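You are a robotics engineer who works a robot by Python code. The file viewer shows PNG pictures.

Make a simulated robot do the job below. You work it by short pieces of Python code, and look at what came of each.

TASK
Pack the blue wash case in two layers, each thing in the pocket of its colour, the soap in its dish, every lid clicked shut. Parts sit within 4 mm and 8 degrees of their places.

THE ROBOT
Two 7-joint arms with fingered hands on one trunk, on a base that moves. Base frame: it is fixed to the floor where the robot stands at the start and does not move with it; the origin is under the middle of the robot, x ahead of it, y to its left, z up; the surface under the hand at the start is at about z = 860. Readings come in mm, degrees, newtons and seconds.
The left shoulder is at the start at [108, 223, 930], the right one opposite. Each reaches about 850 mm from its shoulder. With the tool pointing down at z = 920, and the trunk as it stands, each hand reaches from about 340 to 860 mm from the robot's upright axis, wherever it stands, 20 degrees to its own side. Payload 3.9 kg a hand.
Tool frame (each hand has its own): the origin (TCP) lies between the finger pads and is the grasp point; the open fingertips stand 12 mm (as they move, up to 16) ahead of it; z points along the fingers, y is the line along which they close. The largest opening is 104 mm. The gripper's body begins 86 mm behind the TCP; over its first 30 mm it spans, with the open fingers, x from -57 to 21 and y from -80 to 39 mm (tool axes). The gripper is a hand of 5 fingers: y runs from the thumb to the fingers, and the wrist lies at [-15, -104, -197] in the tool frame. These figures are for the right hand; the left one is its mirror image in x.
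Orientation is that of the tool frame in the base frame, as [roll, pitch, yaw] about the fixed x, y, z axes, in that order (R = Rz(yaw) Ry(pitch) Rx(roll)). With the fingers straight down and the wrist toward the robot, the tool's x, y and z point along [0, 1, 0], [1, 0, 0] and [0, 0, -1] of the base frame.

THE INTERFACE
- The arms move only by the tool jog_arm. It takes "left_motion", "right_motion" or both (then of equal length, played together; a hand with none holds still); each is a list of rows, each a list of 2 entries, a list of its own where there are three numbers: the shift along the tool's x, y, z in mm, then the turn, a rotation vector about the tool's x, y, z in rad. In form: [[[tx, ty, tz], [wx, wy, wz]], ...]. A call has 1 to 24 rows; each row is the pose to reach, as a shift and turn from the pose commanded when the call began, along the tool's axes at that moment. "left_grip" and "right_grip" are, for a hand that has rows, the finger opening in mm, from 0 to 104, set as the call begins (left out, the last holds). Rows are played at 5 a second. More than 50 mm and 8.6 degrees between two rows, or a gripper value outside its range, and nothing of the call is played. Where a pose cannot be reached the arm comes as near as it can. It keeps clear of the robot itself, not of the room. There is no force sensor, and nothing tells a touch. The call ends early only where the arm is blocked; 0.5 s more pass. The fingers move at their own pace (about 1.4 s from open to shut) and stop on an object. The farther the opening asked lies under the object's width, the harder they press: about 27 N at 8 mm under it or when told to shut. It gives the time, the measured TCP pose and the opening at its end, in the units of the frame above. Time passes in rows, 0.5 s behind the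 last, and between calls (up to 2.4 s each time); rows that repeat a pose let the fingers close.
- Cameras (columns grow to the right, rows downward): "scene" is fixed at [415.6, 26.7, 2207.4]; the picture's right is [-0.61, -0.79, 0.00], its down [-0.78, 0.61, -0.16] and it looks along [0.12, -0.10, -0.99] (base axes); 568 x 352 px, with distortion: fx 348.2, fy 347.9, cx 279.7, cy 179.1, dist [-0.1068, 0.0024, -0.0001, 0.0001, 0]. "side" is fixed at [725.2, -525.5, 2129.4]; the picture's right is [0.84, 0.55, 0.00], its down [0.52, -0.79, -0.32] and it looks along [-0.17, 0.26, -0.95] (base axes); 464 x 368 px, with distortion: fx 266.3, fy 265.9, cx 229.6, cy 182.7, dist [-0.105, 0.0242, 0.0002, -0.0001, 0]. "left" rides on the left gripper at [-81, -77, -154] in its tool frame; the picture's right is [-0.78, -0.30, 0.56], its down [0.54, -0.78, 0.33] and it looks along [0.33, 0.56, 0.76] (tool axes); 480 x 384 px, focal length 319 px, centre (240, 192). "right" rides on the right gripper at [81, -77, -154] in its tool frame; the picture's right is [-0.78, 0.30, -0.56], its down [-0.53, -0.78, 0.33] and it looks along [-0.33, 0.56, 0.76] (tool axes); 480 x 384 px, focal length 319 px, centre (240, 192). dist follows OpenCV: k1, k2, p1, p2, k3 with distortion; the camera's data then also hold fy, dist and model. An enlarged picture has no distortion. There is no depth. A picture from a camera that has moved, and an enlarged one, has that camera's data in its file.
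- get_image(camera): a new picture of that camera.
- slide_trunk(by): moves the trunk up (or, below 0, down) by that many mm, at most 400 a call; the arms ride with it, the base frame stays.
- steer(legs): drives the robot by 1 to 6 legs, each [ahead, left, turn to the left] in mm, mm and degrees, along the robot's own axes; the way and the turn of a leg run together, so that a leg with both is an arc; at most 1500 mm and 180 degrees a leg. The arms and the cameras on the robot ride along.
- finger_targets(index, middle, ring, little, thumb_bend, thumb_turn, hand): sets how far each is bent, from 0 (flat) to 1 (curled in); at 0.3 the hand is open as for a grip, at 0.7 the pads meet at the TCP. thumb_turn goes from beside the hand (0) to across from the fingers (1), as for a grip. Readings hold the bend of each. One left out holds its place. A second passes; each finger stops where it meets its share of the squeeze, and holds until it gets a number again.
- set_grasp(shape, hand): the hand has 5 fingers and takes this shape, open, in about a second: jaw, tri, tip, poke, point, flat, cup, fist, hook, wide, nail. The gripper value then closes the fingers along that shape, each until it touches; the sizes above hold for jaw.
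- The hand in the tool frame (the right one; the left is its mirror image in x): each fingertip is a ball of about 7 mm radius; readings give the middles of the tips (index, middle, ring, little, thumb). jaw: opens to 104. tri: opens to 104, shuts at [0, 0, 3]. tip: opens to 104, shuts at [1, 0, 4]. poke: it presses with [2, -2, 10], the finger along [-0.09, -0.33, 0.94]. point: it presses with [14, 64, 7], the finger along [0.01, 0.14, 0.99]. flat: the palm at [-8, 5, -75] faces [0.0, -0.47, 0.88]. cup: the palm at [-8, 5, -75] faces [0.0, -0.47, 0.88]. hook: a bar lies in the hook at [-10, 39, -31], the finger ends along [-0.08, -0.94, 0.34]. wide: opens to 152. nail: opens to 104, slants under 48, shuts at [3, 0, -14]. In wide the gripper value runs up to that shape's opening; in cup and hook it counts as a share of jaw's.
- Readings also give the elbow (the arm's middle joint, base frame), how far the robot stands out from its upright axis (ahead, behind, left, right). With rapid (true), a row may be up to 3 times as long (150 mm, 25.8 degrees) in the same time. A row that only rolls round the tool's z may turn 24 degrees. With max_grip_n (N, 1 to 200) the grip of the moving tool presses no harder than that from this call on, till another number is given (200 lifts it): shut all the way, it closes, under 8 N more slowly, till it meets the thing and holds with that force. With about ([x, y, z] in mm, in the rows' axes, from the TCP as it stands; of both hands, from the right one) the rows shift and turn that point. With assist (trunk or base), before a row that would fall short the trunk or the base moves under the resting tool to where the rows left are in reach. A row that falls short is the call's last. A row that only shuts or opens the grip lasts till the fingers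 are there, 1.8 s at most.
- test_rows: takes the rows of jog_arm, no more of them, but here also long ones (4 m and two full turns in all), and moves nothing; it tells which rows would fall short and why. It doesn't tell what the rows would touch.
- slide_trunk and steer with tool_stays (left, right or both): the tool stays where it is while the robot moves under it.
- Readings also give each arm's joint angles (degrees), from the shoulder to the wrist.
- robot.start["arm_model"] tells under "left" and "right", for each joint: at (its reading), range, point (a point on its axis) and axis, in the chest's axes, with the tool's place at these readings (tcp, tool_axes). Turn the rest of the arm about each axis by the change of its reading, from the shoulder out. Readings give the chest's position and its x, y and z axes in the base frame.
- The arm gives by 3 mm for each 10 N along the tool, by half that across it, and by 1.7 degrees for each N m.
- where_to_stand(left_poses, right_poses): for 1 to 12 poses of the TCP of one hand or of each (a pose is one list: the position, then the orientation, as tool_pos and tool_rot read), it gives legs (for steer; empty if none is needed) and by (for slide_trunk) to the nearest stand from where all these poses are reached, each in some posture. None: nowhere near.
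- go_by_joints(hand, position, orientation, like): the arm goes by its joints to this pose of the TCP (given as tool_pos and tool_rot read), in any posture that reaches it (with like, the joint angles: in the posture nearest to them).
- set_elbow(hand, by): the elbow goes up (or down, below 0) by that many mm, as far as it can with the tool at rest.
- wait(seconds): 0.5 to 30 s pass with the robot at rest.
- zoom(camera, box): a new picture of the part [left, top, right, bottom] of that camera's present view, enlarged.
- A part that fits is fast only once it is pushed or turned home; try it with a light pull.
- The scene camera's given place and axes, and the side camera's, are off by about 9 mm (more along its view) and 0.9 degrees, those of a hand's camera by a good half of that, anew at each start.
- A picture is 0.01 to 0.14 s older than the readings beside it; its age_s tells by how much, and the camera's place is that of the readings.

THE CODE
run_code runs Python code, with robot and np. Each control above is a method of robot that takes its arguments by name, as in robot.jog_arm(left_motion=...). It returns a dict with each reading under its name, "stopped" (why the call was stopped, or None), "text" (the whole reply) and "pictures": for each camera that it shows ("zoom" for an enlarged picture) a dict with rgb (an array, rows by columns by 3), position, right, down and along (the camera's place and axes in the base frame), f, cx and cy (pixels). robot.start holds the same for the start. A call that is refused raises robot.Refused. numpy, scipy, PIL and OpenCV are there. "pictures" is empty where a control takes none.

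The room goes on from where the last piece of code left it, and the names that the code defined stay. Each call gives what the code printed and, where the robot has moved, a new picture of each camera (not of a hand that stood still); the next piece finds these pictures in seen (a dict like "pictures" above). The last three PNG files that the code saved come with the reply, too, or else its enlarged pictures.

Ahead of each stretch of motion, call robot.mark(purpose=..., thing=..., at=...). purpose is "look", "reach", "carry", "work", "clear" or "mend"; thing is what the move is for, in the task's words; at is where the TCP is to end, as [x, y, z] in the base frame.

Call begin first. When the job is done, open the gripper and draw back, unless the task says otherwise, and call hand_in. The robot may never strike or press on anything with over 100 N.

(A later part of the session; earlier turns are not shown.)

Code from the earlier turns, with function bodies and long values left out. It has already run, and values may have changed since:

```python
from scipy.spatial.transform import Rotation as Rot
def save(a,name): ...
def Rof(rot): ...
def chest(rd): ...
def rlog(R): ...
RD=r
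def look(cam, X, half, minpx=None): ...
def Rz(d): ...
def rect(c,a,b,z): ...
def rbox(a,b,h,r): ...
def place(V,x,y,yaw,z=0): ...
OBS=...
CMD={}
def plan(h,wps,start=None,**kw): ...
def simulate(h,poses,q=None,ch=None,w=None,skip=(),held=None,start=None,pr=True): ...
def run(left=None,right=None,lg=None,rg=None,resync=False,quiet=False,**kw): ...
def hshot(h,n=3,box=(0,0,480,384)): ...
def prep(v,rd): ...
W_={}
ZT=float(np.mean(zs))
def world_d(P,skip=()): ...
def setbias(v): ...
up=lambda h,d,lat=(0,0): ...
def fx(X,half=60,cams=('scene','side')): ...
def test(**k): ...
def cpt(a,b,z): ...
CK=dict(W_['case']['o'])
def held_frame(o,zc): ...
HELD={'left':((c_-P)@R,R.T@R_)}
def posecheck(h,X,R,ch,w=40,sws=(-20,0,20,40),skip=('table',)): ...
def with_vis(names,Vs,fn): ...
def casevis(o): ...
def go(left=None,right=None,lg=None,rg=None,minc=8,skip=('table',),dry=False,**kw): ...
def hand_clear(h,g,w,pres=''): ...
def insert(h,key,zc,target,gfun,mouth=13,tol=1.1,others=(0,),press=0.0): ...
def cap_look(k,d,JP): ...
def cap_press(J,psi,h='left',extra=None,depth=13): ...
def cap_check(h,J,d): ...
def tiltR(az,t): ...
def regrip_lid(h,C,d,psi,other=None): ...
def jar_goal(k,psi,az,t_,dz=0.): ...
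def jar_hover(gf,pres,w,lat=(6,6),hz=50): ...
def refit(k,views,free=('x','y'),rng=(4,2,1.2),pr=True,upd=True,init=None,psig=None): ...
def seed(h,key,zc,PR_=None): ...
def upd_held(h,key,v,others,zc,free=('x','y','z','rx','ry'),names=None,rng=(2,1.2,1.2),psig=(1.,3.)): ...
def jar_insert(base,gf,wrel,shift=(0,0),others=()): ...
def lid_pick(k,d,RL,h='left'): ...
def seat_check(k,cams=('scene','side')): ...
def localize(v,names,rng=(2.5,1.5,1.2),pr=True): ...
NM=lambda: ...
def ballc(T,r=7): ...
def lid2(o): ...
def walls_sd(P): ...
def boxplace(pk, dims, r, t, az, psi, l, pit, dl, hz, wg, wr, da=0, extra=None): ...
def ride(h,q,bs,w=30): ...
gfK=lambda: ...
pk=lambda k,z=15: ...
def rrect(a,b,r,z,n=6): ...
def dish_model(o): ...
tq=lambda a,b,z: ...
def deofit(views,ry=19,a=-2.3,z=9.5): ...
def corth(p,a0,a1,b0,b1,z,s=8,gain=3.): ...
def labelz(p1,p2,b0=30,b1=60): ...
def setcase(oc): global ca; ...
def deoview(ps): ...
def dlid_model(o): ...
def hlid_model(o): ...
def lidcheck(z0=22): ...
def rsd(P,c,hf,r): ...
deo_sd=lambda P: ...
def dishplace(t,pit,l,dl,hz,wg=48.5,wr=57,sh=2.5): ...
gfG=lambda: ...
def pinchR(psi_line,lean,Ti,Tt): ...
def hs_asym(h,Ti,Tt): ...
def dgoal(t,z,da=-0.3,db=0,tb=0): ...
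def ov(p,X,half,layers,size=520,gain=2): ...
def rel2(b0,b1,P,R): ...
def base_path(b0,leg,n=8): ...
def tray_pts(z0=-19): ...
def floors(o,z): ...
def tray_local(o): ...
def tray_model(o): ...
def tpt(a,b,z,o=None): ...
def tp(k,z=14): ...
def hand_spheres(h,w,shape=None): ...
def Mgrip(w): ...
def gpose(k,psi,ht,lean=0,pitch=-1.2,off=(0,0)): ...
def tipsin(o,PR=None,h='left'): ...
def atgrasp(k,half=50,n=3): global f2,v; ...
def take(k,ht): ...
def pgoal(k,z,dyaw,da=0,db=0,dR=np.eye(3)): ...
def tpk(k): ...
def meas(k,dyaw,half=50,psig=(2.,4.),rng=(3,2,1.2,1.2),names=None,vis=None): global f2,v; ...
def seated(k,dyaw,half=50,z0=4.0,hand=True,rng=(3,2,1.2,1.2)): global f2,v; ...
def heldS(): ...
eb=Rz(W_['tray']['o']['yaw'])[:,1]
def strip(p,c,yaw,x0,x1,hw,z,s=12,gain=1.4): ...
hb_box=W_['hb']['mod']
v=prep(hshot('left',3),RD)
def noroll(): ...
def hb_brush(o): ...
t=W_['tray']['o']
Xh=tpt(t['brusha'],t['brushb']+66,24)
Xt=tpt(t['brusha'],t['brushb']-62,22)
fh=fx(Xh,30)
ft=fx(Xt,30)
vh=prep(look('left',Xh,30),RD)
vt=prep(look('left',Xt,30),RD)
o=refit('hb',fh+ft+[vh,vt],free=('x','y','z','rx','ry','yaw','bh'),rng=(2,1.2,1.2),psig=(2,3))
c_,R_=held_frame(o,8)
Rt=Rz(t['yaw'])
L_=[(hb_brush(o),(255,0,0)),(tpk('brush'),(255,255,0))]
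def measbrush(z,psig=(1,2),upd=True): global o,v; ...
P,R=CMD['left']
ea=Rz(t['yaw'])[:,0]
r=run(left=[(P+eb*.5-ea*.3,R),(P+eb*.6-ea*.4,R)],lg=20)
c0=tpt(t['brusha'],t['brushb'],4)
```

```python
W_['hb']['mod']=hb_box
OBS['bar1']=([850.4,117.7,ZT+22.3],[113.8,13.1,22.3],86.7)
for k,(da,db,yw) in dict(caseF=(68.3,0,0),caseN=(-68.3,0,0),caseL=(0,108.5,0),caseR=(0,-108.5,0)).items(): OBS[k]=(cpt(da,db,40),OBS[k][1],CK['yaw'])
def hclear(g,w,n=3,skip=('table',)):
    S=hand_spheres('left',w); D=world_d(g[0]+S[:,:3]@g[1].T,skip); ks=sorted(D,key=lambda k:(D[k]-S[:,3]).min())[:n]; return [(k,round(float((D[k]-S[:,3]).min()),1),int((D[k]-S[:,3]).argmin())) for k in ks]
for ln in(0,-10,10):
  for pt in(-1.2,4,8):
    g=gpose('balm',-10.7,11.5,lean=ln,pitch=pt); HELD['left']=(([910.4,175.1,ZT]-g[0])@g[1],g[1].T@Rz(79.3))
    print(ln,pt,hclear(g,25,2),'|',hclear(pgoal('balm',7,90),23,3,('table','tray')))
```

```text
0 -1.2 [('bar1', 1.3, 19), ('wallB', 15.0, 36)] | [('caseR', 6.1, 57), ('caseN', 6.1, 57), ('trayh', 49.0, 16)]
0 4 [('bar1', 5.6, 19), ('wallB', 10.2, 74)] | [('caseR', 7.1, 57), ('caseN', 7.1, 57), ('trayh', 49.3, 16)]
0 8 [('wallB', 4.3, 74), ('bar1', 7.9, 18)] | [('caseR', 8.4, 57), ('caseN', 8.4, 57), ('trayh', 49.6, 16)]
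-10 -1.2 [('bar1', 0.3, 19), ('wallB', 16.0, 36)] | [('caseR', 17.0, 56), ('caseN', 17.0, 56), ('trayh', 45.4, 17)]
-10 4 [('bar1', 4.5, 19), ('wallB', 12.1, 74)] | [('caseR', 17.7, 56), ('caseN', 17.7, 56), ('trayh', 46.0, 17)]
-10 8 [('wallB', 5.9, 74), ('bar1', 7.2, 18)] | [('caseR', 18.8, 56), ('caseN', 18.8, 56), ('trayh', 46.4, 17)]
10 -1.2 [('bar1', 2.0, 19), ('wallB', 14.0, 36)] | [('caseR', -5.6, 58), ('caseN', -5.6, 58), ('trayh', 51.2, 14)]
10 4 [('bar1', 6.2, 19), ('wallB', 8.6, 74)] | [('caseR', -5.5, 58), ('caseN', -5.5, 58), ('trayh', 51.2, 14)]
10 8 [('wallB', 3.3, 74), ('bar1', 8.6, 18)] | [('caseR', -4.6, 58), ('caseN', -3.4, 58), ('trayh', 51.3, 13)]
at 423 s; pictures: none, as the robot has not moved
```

```python
refit('tray',fx(tpt(0,0,10),120),free=('x','y','yaw'),rng=(1.5,1.2))
g=gpose('balm',-10.7,10.9,lean=-4,pitch=3.5); P,R=CMD['left']
p=plan('left',[(P+[0,0,70],R,35),(g[0]+[0,0,80],g[1],35),(g[0]+[0,0,26],g[1])],v0=9,v1=8,acc=11,vmax=42)
robot.mark(purpose='reach',thing='lip balm',at=g[0].round(1).tolist())
r=go(left=p,lg=24,max_grip_n=12)
v=prep(hshot('left',3),RD); localize(v,NM()); setbias(v); f2=fx([910,175,ZT+8],60); refit('balm',f2+[v],free=('x','y','yaw'),rng=(2,1.2),upd=False); print(tipsin(W_['balm']['o']))
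save(v['rgb']*1.4,'h.png')
```

```text
tray {'x': 705.6, 'y': 256.1, 'yaw': -21.4} moved [0.8, -0.4, 0.1] n [683, 664] med 0.15 inl 0.85
left rows 13 ikerr 0.2 jm 15 q [  85.   51. -109.   67.   70.  -41.   40.] elb [ 584.  341. 1220.] | hand-tray 5@0, hand-trayh 9@0, hand-wallB 12@11, hand-bar1 13@12, hand-mould 40@0
t 426.7 left [913.9, 174.8, 899.5] err [ 1.5  0.4 -1.8] [-0.3  0.1 -0. ] w 24.0 q [  85.   50. -109.   66.   71.  -40.   39.] elb [ 584.  339. 1222.] chest z 1249.3
left loc ['balm', 'case', 'black1', 'bar1'] n 350 med 0.09 true [913.9 175.7 900.6] -cmd [ 1.5  1.3 -0.7] [-0.1  0.2  0.1] -read [0.  0.9 1.1]
balm {'x': 910.7, 'y': 173.8, 'yaw': 78.8} moved [0.2, -1.2, -0.3] n [57, 54] med 0.21 inl 0.75
[[-8.0, -21.7, 33.8], [11.3, -22.1, 35.2], [1.0, 16.8, 37.6]]
at 427 s; pictures: scene, left, side, h.png
```

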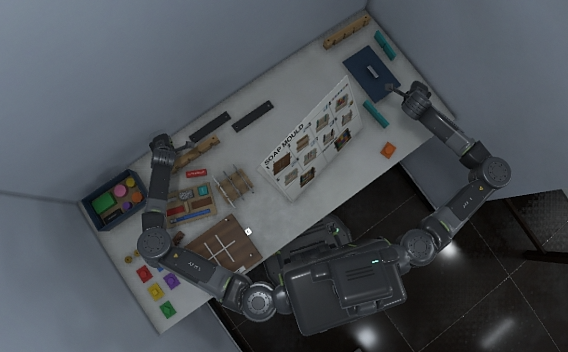

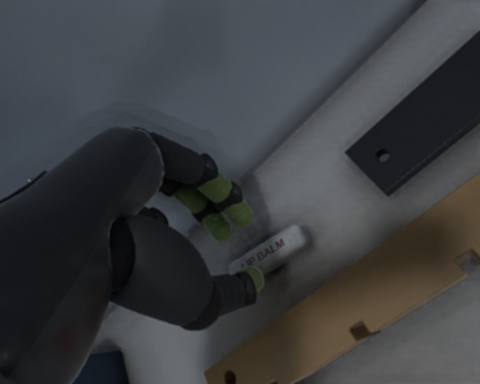

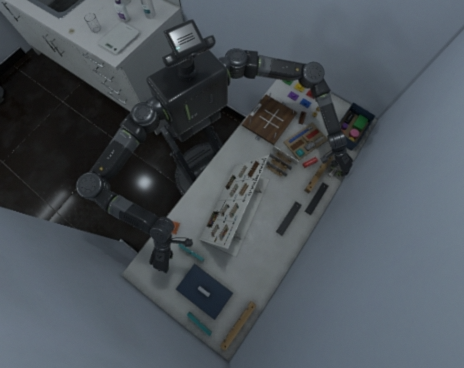

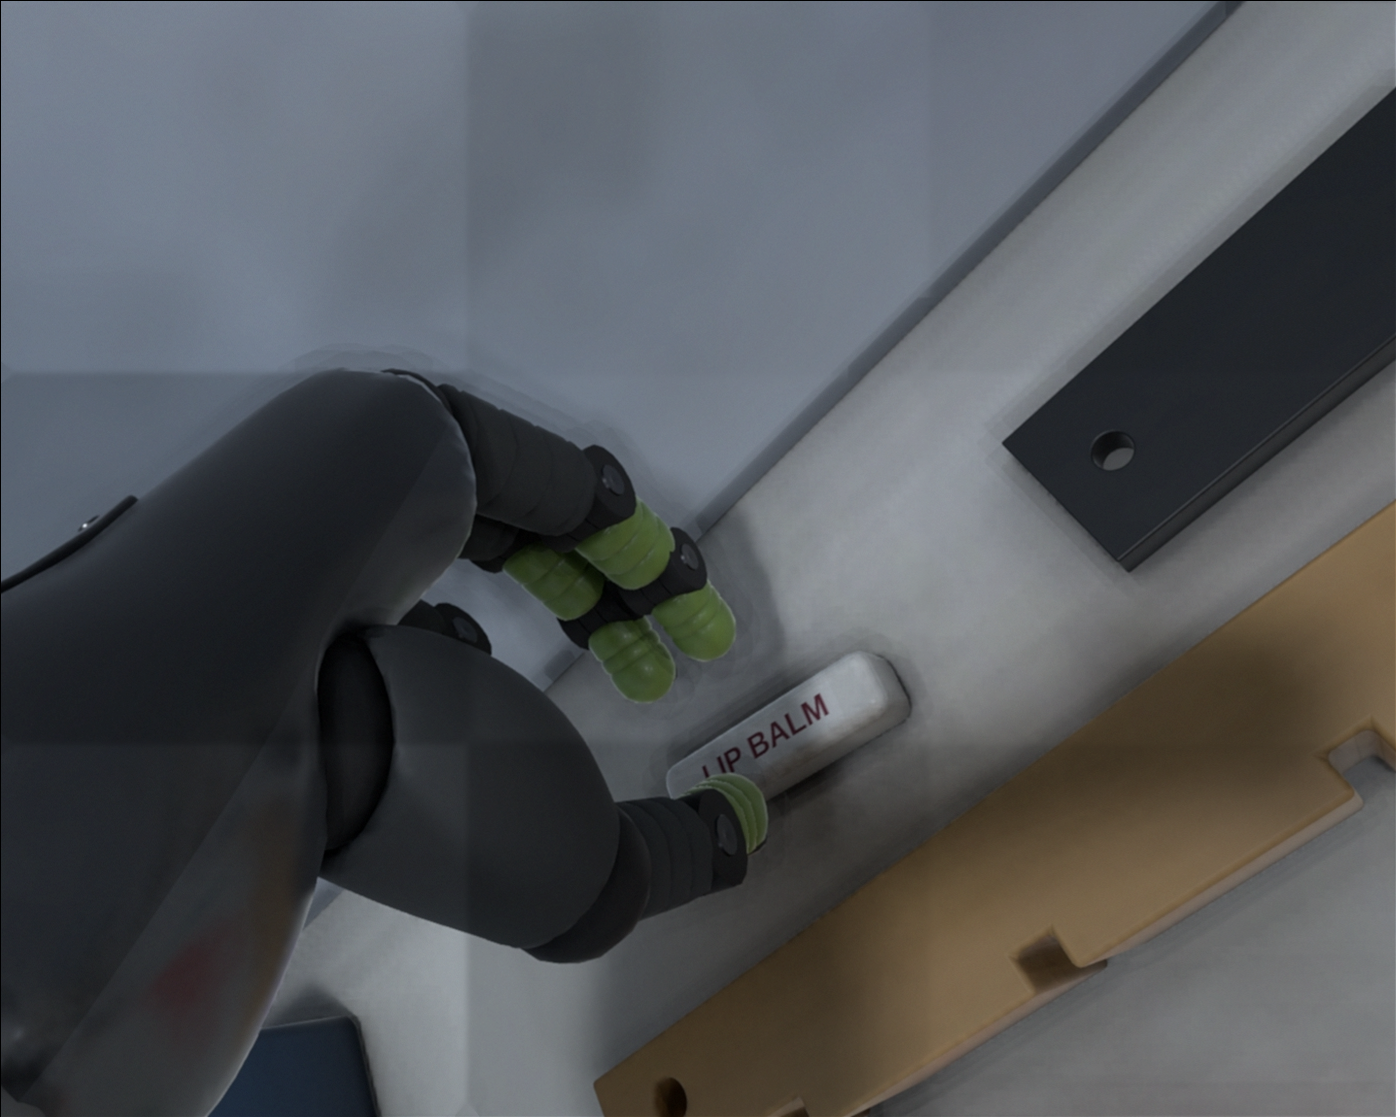

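```python
W_['balm']['o'].update(x=910.5,y=174.6,yaw=79.1,a=59.5)
g=gpose('balm',-10.9,11.0,lean=-3,pitch=2.0); print(hclear(g,24))
r=run(left=plan('left',[g],v0=9,v1=4,acc=5)); print(tipsin(W_['balm']['o'],(np.array(r['left_tool_pos']),Rof(r['left_tool_rot']))))
r=run(left=[g,g],lg=0,max_grip_n=10); print(r['left_fingertips']); atgrasp('balm')
```

```text
[('bar1', 3.8, 19), ('wallB', 13.6, 36), ('black1', 60.5, 1)]
t 428.0 left [913.1, 173.8, 876.0] err [ 0.7 -0.3  0.5] [-0.1  0.2  0.2] w 24.0 q [  81.   50. -109.   66.   68.  -36.   42.] elb [ 582.  342. 1210.] chest z 1249.3
[[-9.7, -21.3, 9.8], [9.7, -21.6, 10.9], [-0.7, 17.3, 12.5]]
t 429.3 left [913.2, 173.7, 875.9] err [ 0.8 -0.4  0.4] [-0.1  0.2  0.2] w 13.2 q [  81.   50. -109.   66.   68.  -36.   42.] elb [ 582.  342. 1210.] chest z 1249.2
[[-8.0, 12.9, 3.4], [8.9, 12.1, 3.9], [25.5, -7.1, -59.2], [35.0, -8.2, -65.7], [0.4, -13.9, 3.2]]
left loc ['case', 'black1', 'bar1'] n 285 med 0.07 true [912.5 173.3 875.9] -cmd [ 0.1 -0.7  0.4] [-0.   0.2  0.2] -read [-0.7 -0.4 -0. ]
balm {'x': 912.2, 'y': 174.1, 'yaw': 83.0} moved [1.7, -0.5, 3.9] n [14, 52, 45] med 0.38 inl 0.59
tips [[-9.4, -12.6, 10.5], [7.6, -12.9, 10.9], [0.7, 13.6, 12.2]]
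at 429 s; pictures: scene, left, side, h.png
```

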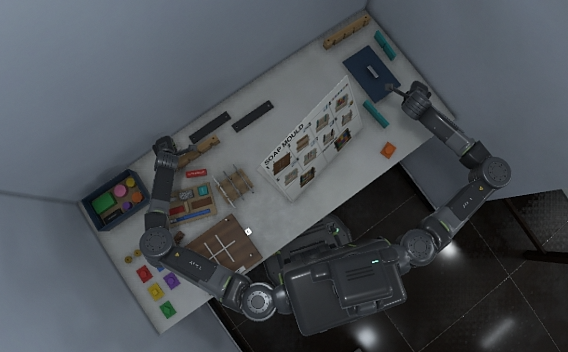

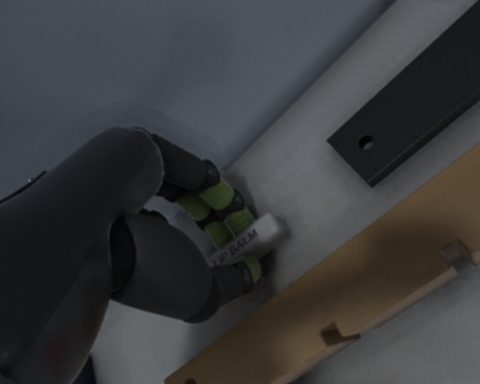

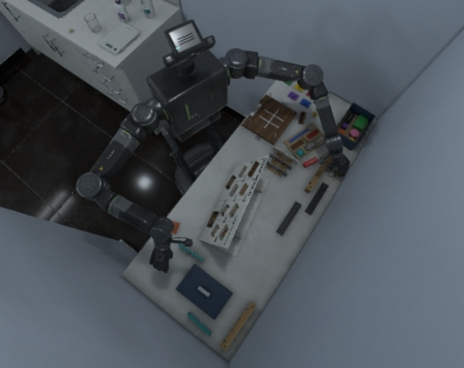

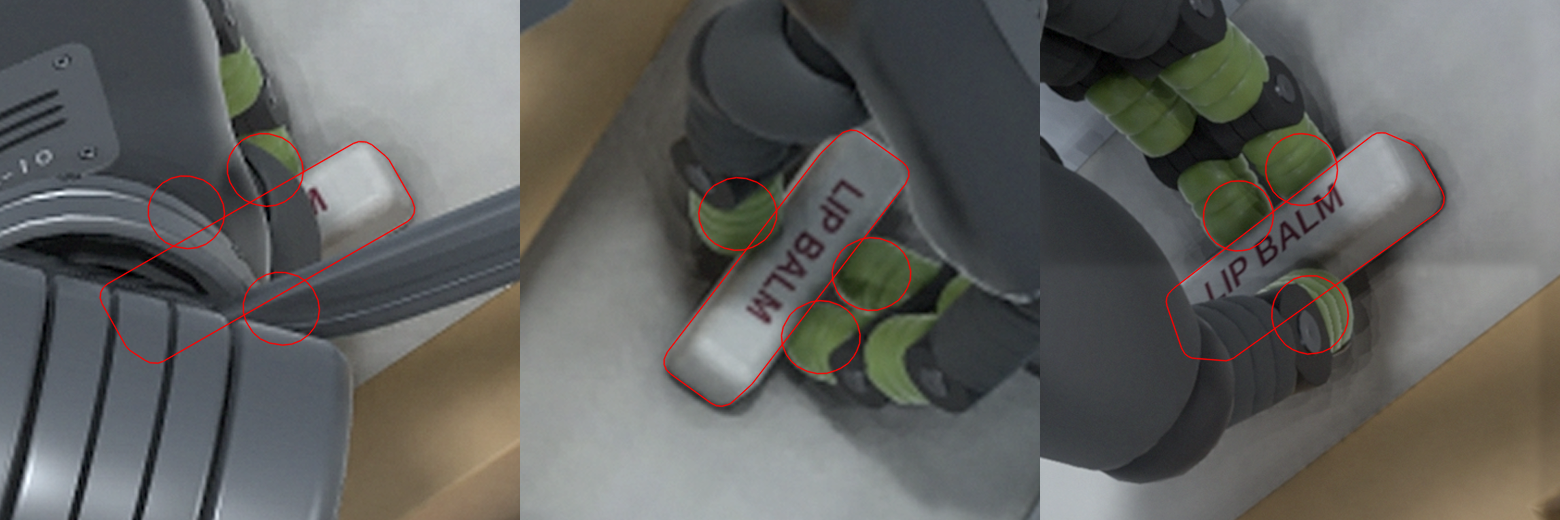

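```python
take('balm',10.5); gh=pgoal('balm',14,90)
p=plan('left',[up('left',80)+(25,),(gh[0]+[8,-25,62],gh[1],30),(gh[0]+[0,0,22],gh[1],10),gh],v0=6,v1=5,acc=9,vmax=36)
robot.mark(purpose='carry',thing='lip balm',at=pgoal('balm',7,90)[0].round(1).tolist())
s=simulate('left',p,w=14,held=heldS(),skip=('table',))
r=run(left=p); print(r['left_fingertips']); meas('balm',90)
```

```text
left rows 13 ikerr 0.2 jm 32 q [  86.   85. -115.   98.   70.  -28.   20.] elb [ 449.  479. 1237.] | hand-tray 4@12, hand-bar1 9@0, hand-caseR 13@12, hand-caseN 13@12, hand-wallB 13@0
t 432.9 left [764.3, 302.1, 888.8] err [-1.1 -0.3 -1.1] [-0.4 -0.1 -0.2] w 11.8 q [  82.   85. -110.   97.   70.  -28.   19.] elb [ 445.  479. 1236.] chest z 1248.5
[[-8.0, 12.9, 3.4], [8.9, 12.1, 3.9], [25.0, -4.6, -65.0], [35.9, -6.1, -69.8], [0.4, -13.9, 3.2]]
left loc ['paste', 'tray', 'bar1'] n 696 med 0.20 true [763.9 302.4 890.2] -cmd [-1.5  0.   0.3] [-0.6 -0.2 -0.2] -read [-0.4  0.3  1.4]
hb {'x': 764.4, 'y': 303.9, 'z': 875.0, 'rx': 0.8, 'ry': 2.1, 'yaw': 69.1} moved [0.9, 0.5, -0.4, 1.4, 2.3, 0.7] n [36, 37, 42] med 0.11 inl 0.89
held in tool [ 0.8 -0.1 15.3] was [-0.1 -0.3 14.8]
off [-1.1  0.3 13.9] rot [0.  2.3 0.5] tips [[49.6, 55.7, 25.0], [50.0, 72.6, 25.3], [23.5, 65.9, 26.4]]
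at 433 s; pictures: scene, left, side, h.png
```

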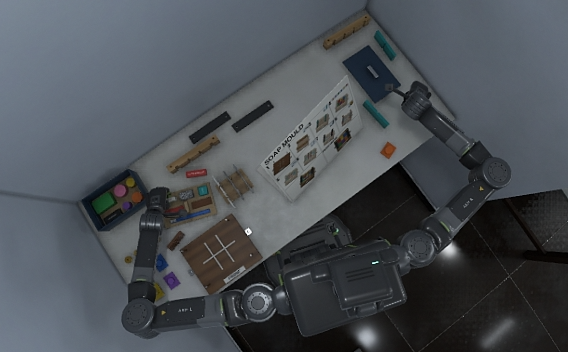

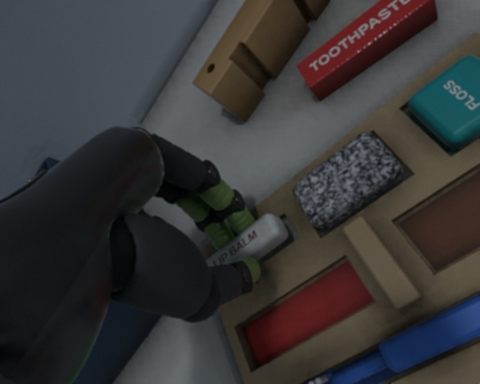

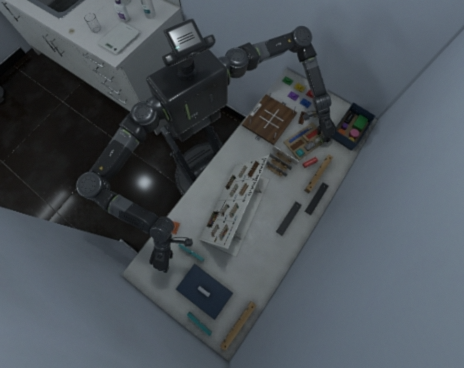

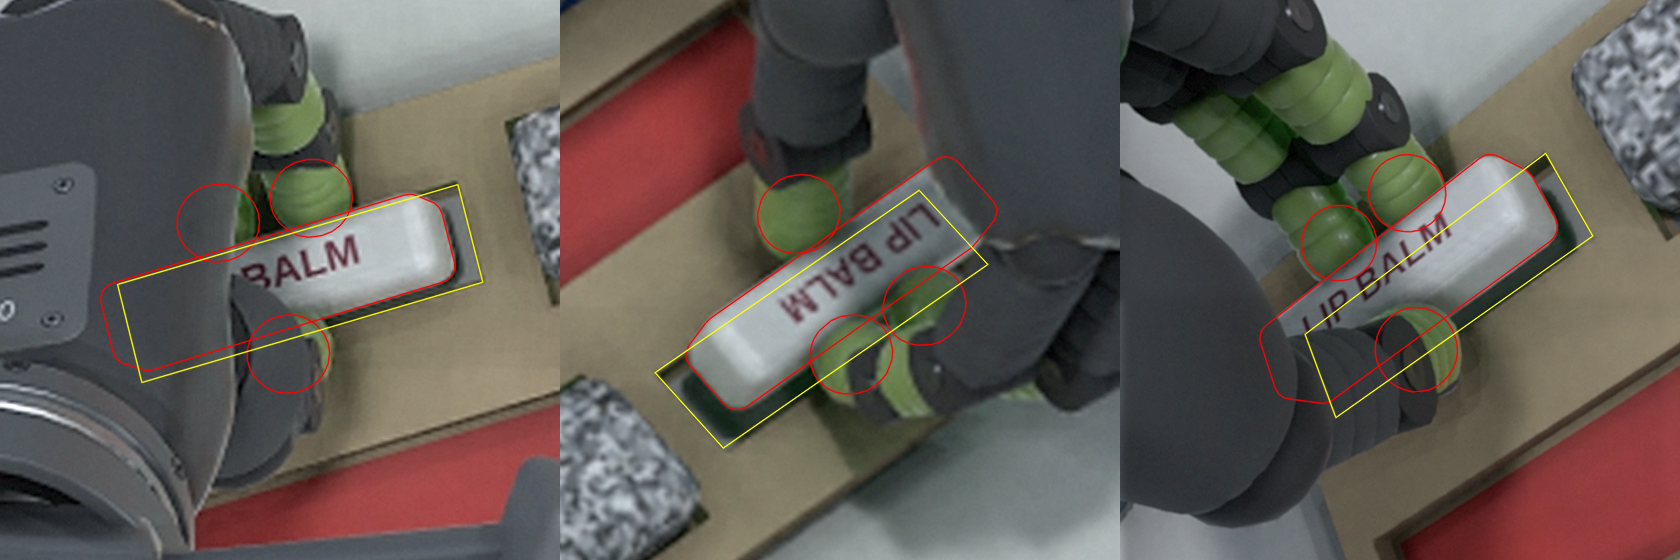

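```python
r=run(left=[pgoal('balm',12,90),pgoal('balm',9.3,90),pgoal('balm',7,90)]); meas('balm',90,psig=(1,2),rng=(2,1.2,1.2))
```

```text
t 433.9 left [765.8, 301.4, 882.8] err [ 1.5 -0.6 -0.5] [ 0.5  0.  -0. ] w 11.8 q [  80.   85. -111.   98.   66.  -24.   22.] elb [ 445.  479. 1235.] chest z 1248.5
left loc ['paste', 'tray', 'bar1'] n 656 med 0.18 true [764.4 302.1 883.2] -cmd [ 0.2  0.1 -0.1] [ 0.4 -0.   0. ] -read [-1.4  0.7  0.4]
hb {'x': 764.8, 'y': 302.8, 'z': 867.8, 'rx': 0.5, 'ry': -0.9, 'yaw': 68.2} moved [-0.3, -0.7, -0.1, 0.1, -0.9, -0.5] n [34, 38, 43] med 0.19 inl 0.87
held in tool [ 0.1  0.1 15.3] was [ 0.8 -0.1 15.3]
off [ 0.3 -0.5  6.8] rot [ 0.8 -0.7 -0.5] tips [[50.3, 55.5, 18.4], [50.8, 72.4, 18.8], [24.3, 66.0, 18.8]]
at 434 s; pictures: scene, left, side, h.png
```

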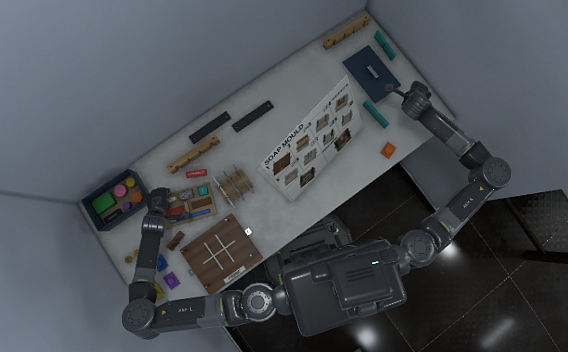

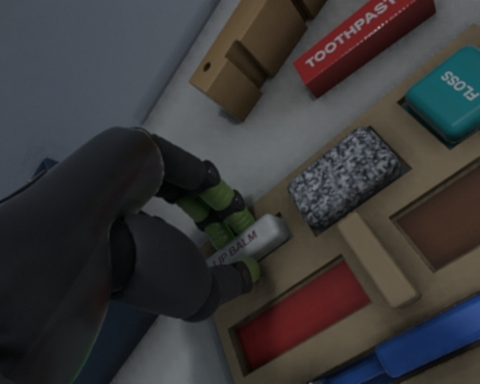

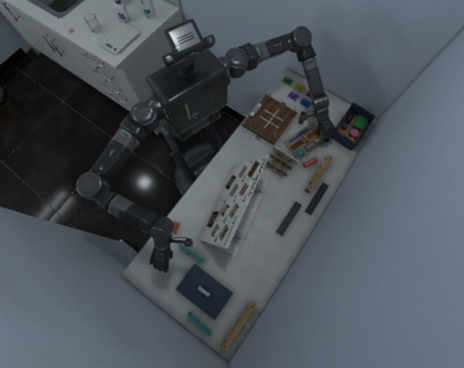

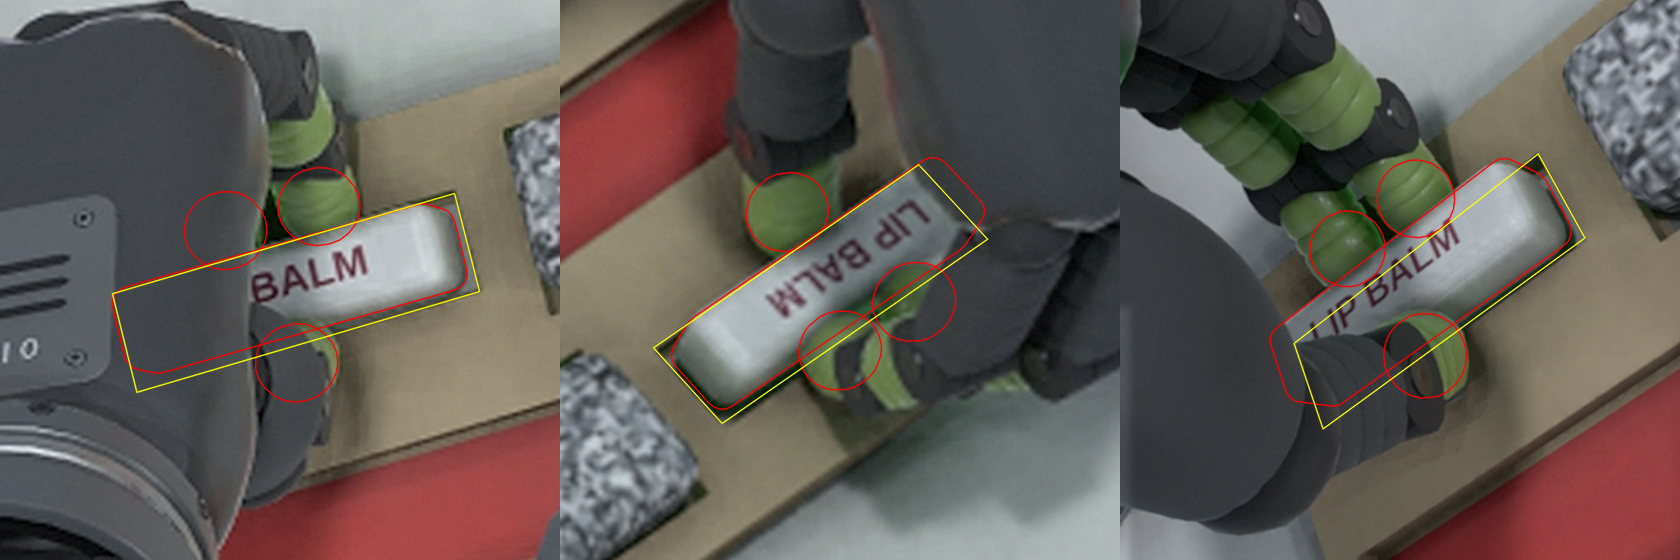

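```python
P,R=CMD['left']; robot.mark(purpose='clear',thing='lip balm',at=(P+[0,0,50]).round(1).tolist())
r=run(left=[(P,R),(P+[0,0,.5],R)],lg=23); print(r['left_fingertips']); seated('balm',90); setbias(v)
ch=chest(RD); oc=W_['comb']['o']; print(oc)
for off in(0,8,14):
  for ln,pt in((0,-1.2),(-8,-1.2),(0,3)):
    g=gpose('comb',13.9,8.6,lean=ln,pitch=pt,off=(off,0)); print(off,ln,pt,hclear(g,38,3),posecheck('left',[623,374,ZT+9],g[1],ch,38,sws=(0,10,20,30)))
```

```text
t 435.6 left [765.6, 301.4, 882.8] err [ 1.2 -0.7 -0.9] [ 0.1  0.1 -0. ] w 23.4 q [  80.   85. -111.   98.   66.  -24.   22.] elb [ 445.  479. 1235.] chest z 1248.5
[[-9.3, 19.0, 3.7], [8.8, 16.8, 4.8], [24.8, -5.7, -64.6], [35.9, -6.1, -69.8], [1.9, -20.0, 2.9]]
left loc ['paste', 'tray', 'bar1'] n 655 med 0.18 true [764.2 302.1 883.1] -cmd [-0.2  0.  -0.5] [ 0. -0. -0.] -read [-1.4  0.7  0.3]
hb {'x': 765.5, 'y': 303.7, 'z': 865.1, 'rx': 1.9, 'ry': 2.4, 'yaw': 66.7} moved [0.6, 0.3, 0.0, 1.9, 2.4, -1.9] n [16, 25, 27] med 0.08 inl 1.00
SEAT balm [-0.1  0.7  4. ] rot [ 0.8  2.9 -1.9]
{'x': 622.8242321759943, 'y': 374.45675275197556, 'yaw': 103.99033137966366, 'a': 79.42026218222995, 'b': 27.425326775101656, 'h': 9.036605555512285, 'r': 1, 'z': np.float64(861.0608581734688)}
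0 0 -1.2 [('mould', -0.0, 16), ('pin3', 3.7, 21), ('tray', 17.8, 3)] mould   -2 |   3/70    6/59   13/53   20/53 
0 -8 -1.2 [('mould', 0.4, 16), ('pin3', 5.0, 21), ('tray', 16.5, 4)] mould   -1 |  -1/69    1/58   10/53   18/56 
0 0 3 [('mould', 2.3, 16), ('pin3', 7.8, 21), ('tray', 16.0, 4)] mould    0 |   4/71    8/57   17/52   22/54 
8 0 -1.2 [('mould', -1.8, 16), ('pin3', 5.9, 21), ('nuts', 11.1, 32)] mould   -2 |   3/70    6/59   13/53   20/53 
8 -8 -1.2 [('mould', -1.5, 16), ('pin3', 3.7, 21), ('nuts', 12.8, 32)] mould   -1 |  -1/69    1/58   10/53   18/56 
8 0 3 [('mould', 0.3, 15), ('pin3', 9.5, 21), ('nuts', 10.1, 33)] mould    0 |   4/71    8/57   17/52   22/54 
14 0 -1.2 [('mould', -3.0, 16), ('nuts', 6.4, 32), ('pin3', 9.6, 21)] mould   -2 |   3/70    6/59   13/53   20/53 
14 -8 -1.2 [('mould', -2.8, 16), ('pin3', 5.2, 21), ('nuts', 8.0, 32)] mould   -1 |  -1/69    1/58   10/53   18/56 
14 0 3 [('mould', -1.3, 15), ('nuts', 5.1, 32), ('pin3', 12.7, 21)] mould    0 |   4/71    8/57   17/52   22/54
at 436 s; pictures: scene, left, side, h.png
```

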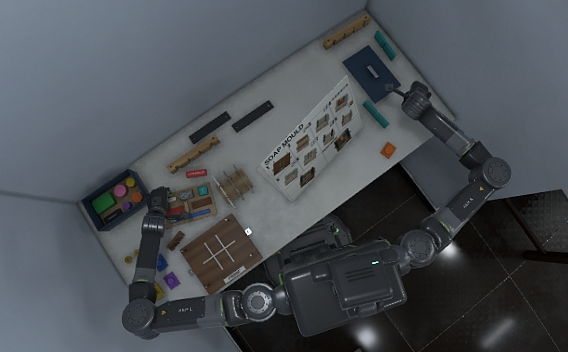

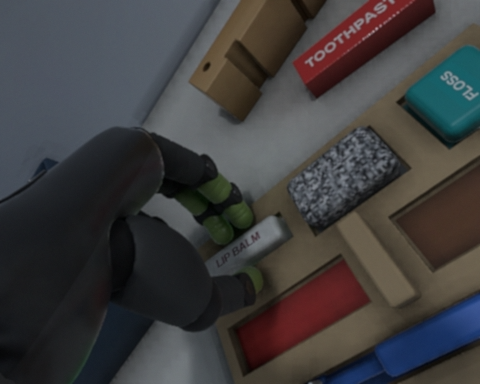

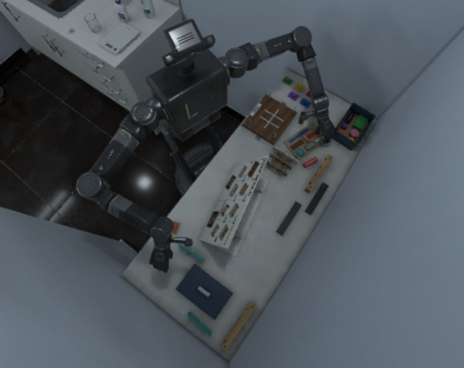

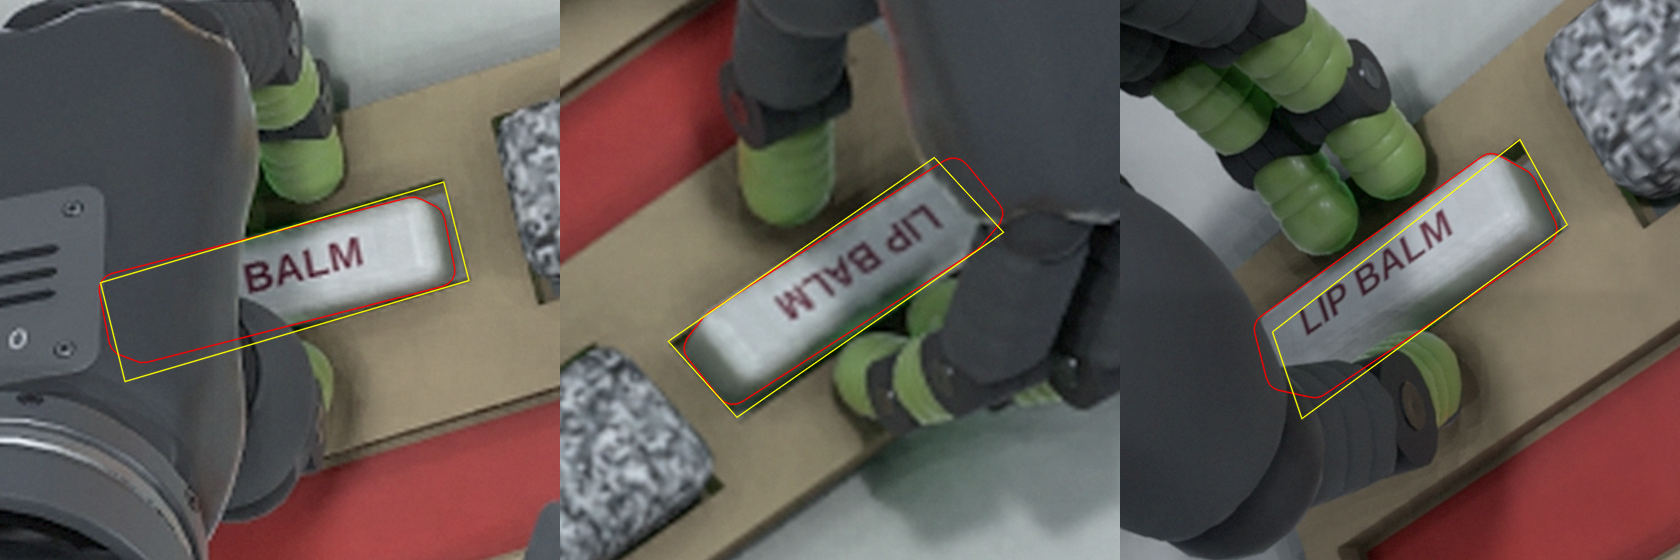

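```python
Xc_=[595,365,ZT+20]; fc=fx(Xc_,70)
mould=lambda h=20:[('hull',place(np.vstack([rect((0,0),208,246,0),rect((0,0),208,246,h)]),476,262,-2.2,ZT))]
pin=[('line',np.array([[566,355,ZT+20],[566,355,ZT+90.]]))]
save(np.hstack([ov(p_,Xc_,70,[(mould()+pin,(255,0,0)),(W_['comb']['mod'](W_['comb']['o']),(255,255,0))],750,1.4) for p_ in fc]),'h.png')
for off in(-10,-15,-20,-25):
    g=gpose('comb',13.9,8.6,off=(off,0)); P,R=CMD['left']
    p=plan('left',[(P+[-5,-5,75],R,35),(g[0]+[25,0,105],g[1],40),(g[0]+[4,0,26],g[1],10),g],v0=9,v1=8,acc=11,vmax=42)
    print(off,hclear(g,35,3)); s=simulate('left',p,w=35,skip=('table',))
test(left=p)
```

```text
-10 [('mould', 3.6, 16), ('pin3', 6.1, 21), ('tray', 13.4, 3)]
left rows 13 ikerr 0.1 jm 15 q [  90.  108. -130.  124.   18.  -46.   88.] elb [ 324.  517. 1235.] | hand-mould 4@12, hand-tray 5@0, hand-pin3 6@12, hand-caseR 14@0, hand-caseN 14@0
-15 [('mould', 4.9, 16), ('pin3', 7.5, 21), ('tray', 10.8, 2)]
left rows 13 ikerr 0.1 jm 15 q [  89.  107. -129.  125.   18.  -47.   89.] elb [ 330.  516. 1236.] | hand-mould 5@12, hand-tray 5@0, hand-pin3 7@12, hand-caseR 14@0, hand-caseN 14@0
-20 [('mould', 6.0, 17), ('tray', 8.1, 2), ('pin3', 9.9, 21)]
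left rows 13 ikerr 0.1 jm 15 q [  89.  105. -129.  125.   17.  -48.   91.] elb [ 336.  515. 1237.] | hand-tray 5@0, hand-mould 6@12, hand-pin3 10@12, hand-caseR 14@0, hand-caseN 14@0
-25 [('tray', 5.4, 2), ('mould', 7.1, 17), ('pin3', 13.2, 21)]
left rows 13 ikerr 0.1 jm 14 q [  88.  104. -128.  125.   17.  -48.   92.] elb [ 342.  514. 1238.] | hand-tray 5@0, hand-mould 7@12, hand-pin3 13@12, hand-caseR 14@0, hand-caseN 14@0
test: ['every row is in reach']
at 436 s; pictures: scene, side, h.png
```

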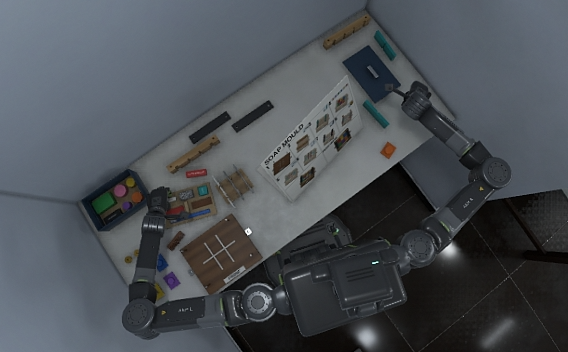

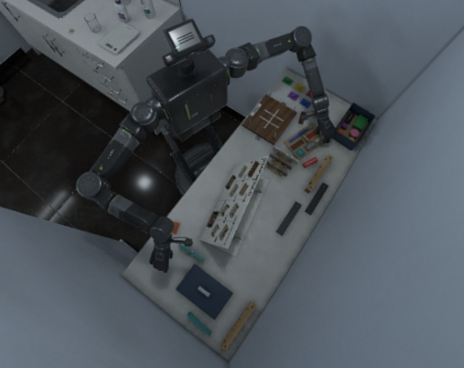

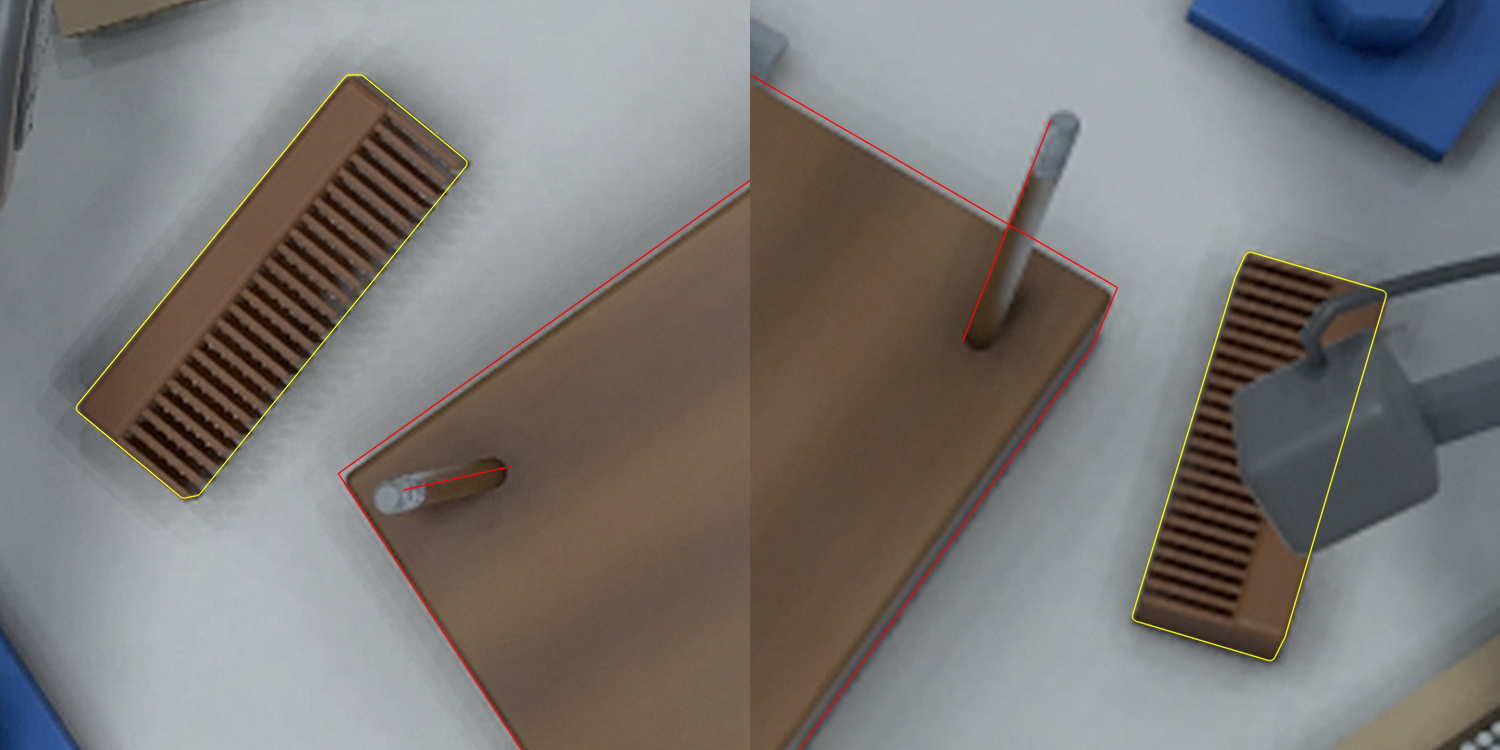

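```python
OBS['pin3']=([567.5,357.3,ZT+45],[3.2,3.2,46],0); OBS['mould']=([476,262,ZT+10],[102.8,122.5,10],-2.2)
g=gpose('comb',13.9,8.4,off=(-17,0)); P,R=CMD['left']
p=plan('left',[(P+[-5,-5,75],R,35),(g[0]+[25,0,105],g[1],40),(g[0]+[1,0,22],g[1])],v0=9,v1=7,acc=11,vmax=42)
robot.mark(purpose='reach',thing='comb',at=g[0].round(1).tolist())
r=go(left=p,lg=36,max_grip_n=10)
v=prep(hshot('left',3),RD); localize(v,NM()); setbias(v); print(tipsin(W_['comb']['o']),hclear(g,36))
save(v['rgb']*1.4,'h.png')
```

```text
left rows 13 ikerr 0.1 jm 15 q [  88.  109. -124.  127.   23.  -49.   84.] elb [ 319.  517. 1239.] | hand-tray 5@0, hand-pin3 9@12, hand-caseR 13@0, hand-caseN 13@0, hand-mould 18@12
t 439.3 left [630.3, 356.9, 895.3] err [ 0.7 -1.5  0.3] [0.1 0.2 0. ] w 37.8 q [  94.  109. -128.  127.   24.  -50.   82.] elb [ 318.  515. 1230.] chest z 1247.9
left loc ['comb', 'case', 'nut0', 'tR', 'tB', 'tray'] n 930 med 0.12 true [630.4 358.3 894.1] -cmd [ 0.8 -0.1 -0.9] [0.3 0.2 0. ] -read [ 0.1  1.4 -1.2]
[[-26.1, -29.9, 29.8], [-8.3, -29.0, 29.9], [-18.1, 22.5, 29.3]] [('mould', 5.9, 17), ('pin3', 8.6, 21), ('tray', 9.3, 2)]
at 439 s; pictures: scene, left, side, h.png
```

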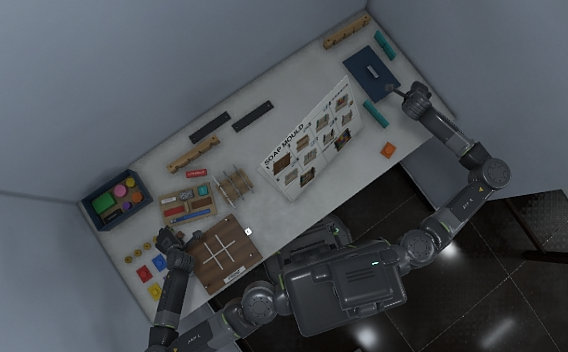

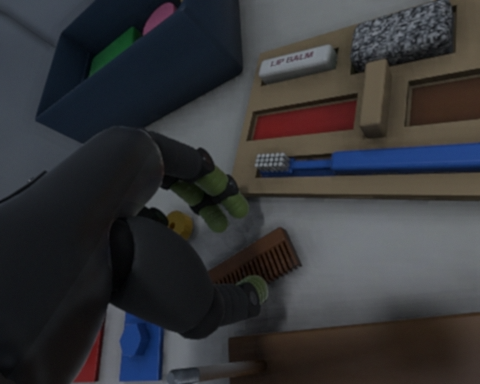

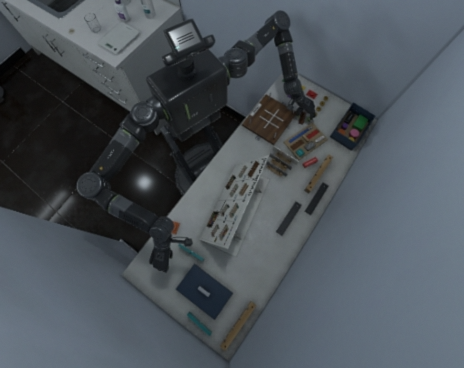

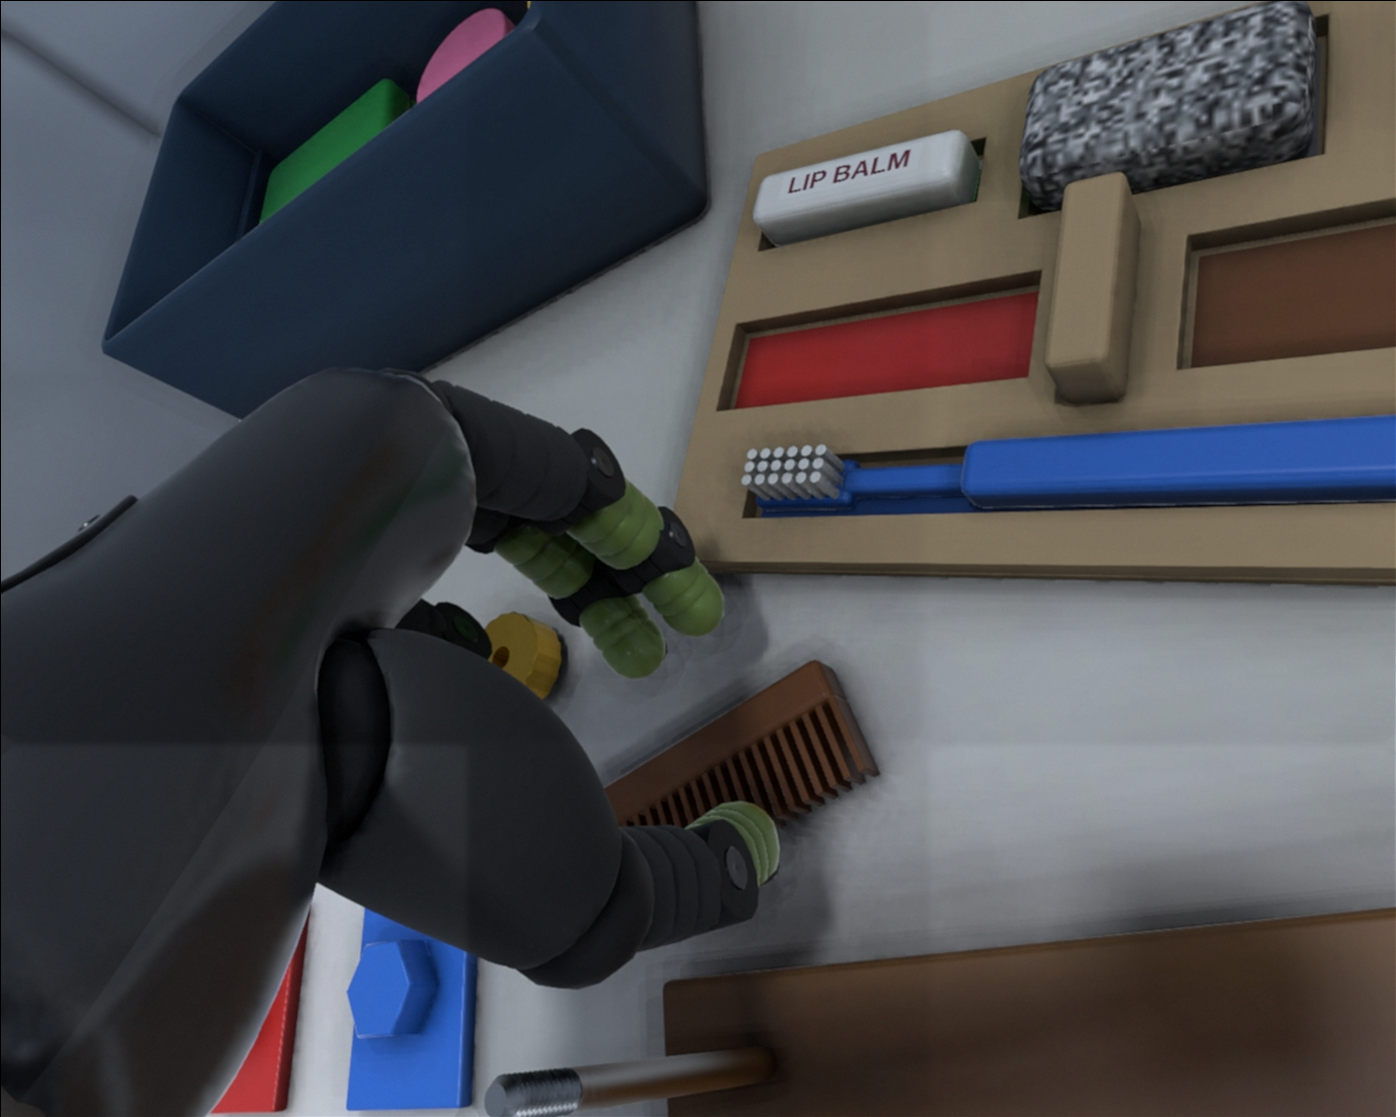

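```python
refit('comb',fx([623,374,ZT+5],60)+[v],free=('x','y','yaw','h'),rng=(1.5,1.2),upd=False)
g=gpose('comb',13.9,8.1,pitch=-1.4,off=(-17,0))
r=run(left=plan('left',[g],v0=8,v1=3,acc=4)); print(tipsin(W_['comb']['o'],(np.array(r['left_tool_pos']),Rof(r['left_tool_rot']))))
r=run(left=[g,g],lg=10,max_grip_n=8); print(r['left_fingertips']); atgrasp('comb',55)
```

```text
comb {'x': 622.9, 'y': 374.4, 'yaw': 103.9, 'h': 8.6} moved [0.1, -0.0, -0.1, -0.4] n [36, 85, 54] med 0.16 inl 0.93
t 440.6 left [628.2, 358.3, 873.1] err [-0.4 -0.1  0.4] [-0.1 -0.  -0. ] w 37.8 q [  87.  105. -128.  124.   16.  -47.   92.] elb [ 340.  515. 1239.] chest z 1248.9
[[-25.6, -27.8, 9.0], [-7.8, -26.9, 8.9], [-17.6, 24.6, 8.1]]
t 441.9 left [628.0, 358.2, 873.2] err [-0.6 -0.2  0.5] [-0.1 -0.   0. ] w 26.1 q [  87.  105. -128.  124.   17.  -47.   92.] elb [ 340.  515. 1239.] chest z 1248.9
[[-7.8, 19.7, 3.9], [9.2, 19.3, 4.0], [24.8, -6.7, -61.1], [36.1, -7.1, -67.3], [-0.7, -19.4, 1.8]]
left loc ['case', 'tB', 'tray'] n 780 med 0.19 true [628.8 358.6 872.9] -cmd [0.2 0.3 0.2] [-0.1 -0.1  0.1] -read [ 0.8  0.4 -0.3]
comb {'x': 624.0, 'y': 374.8, 'yaw': 106.6} moved [1.2, 0.3, 2.6] n [31, 55, 46] med 0.23 inl 0.74
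tips [[-25.5, -19.4, 8.5], [-8.5, -19.8, 8.3], [-16.7, 19.4, 9.6]]
at 442 s; pictures: scene, left, side, h.png
```

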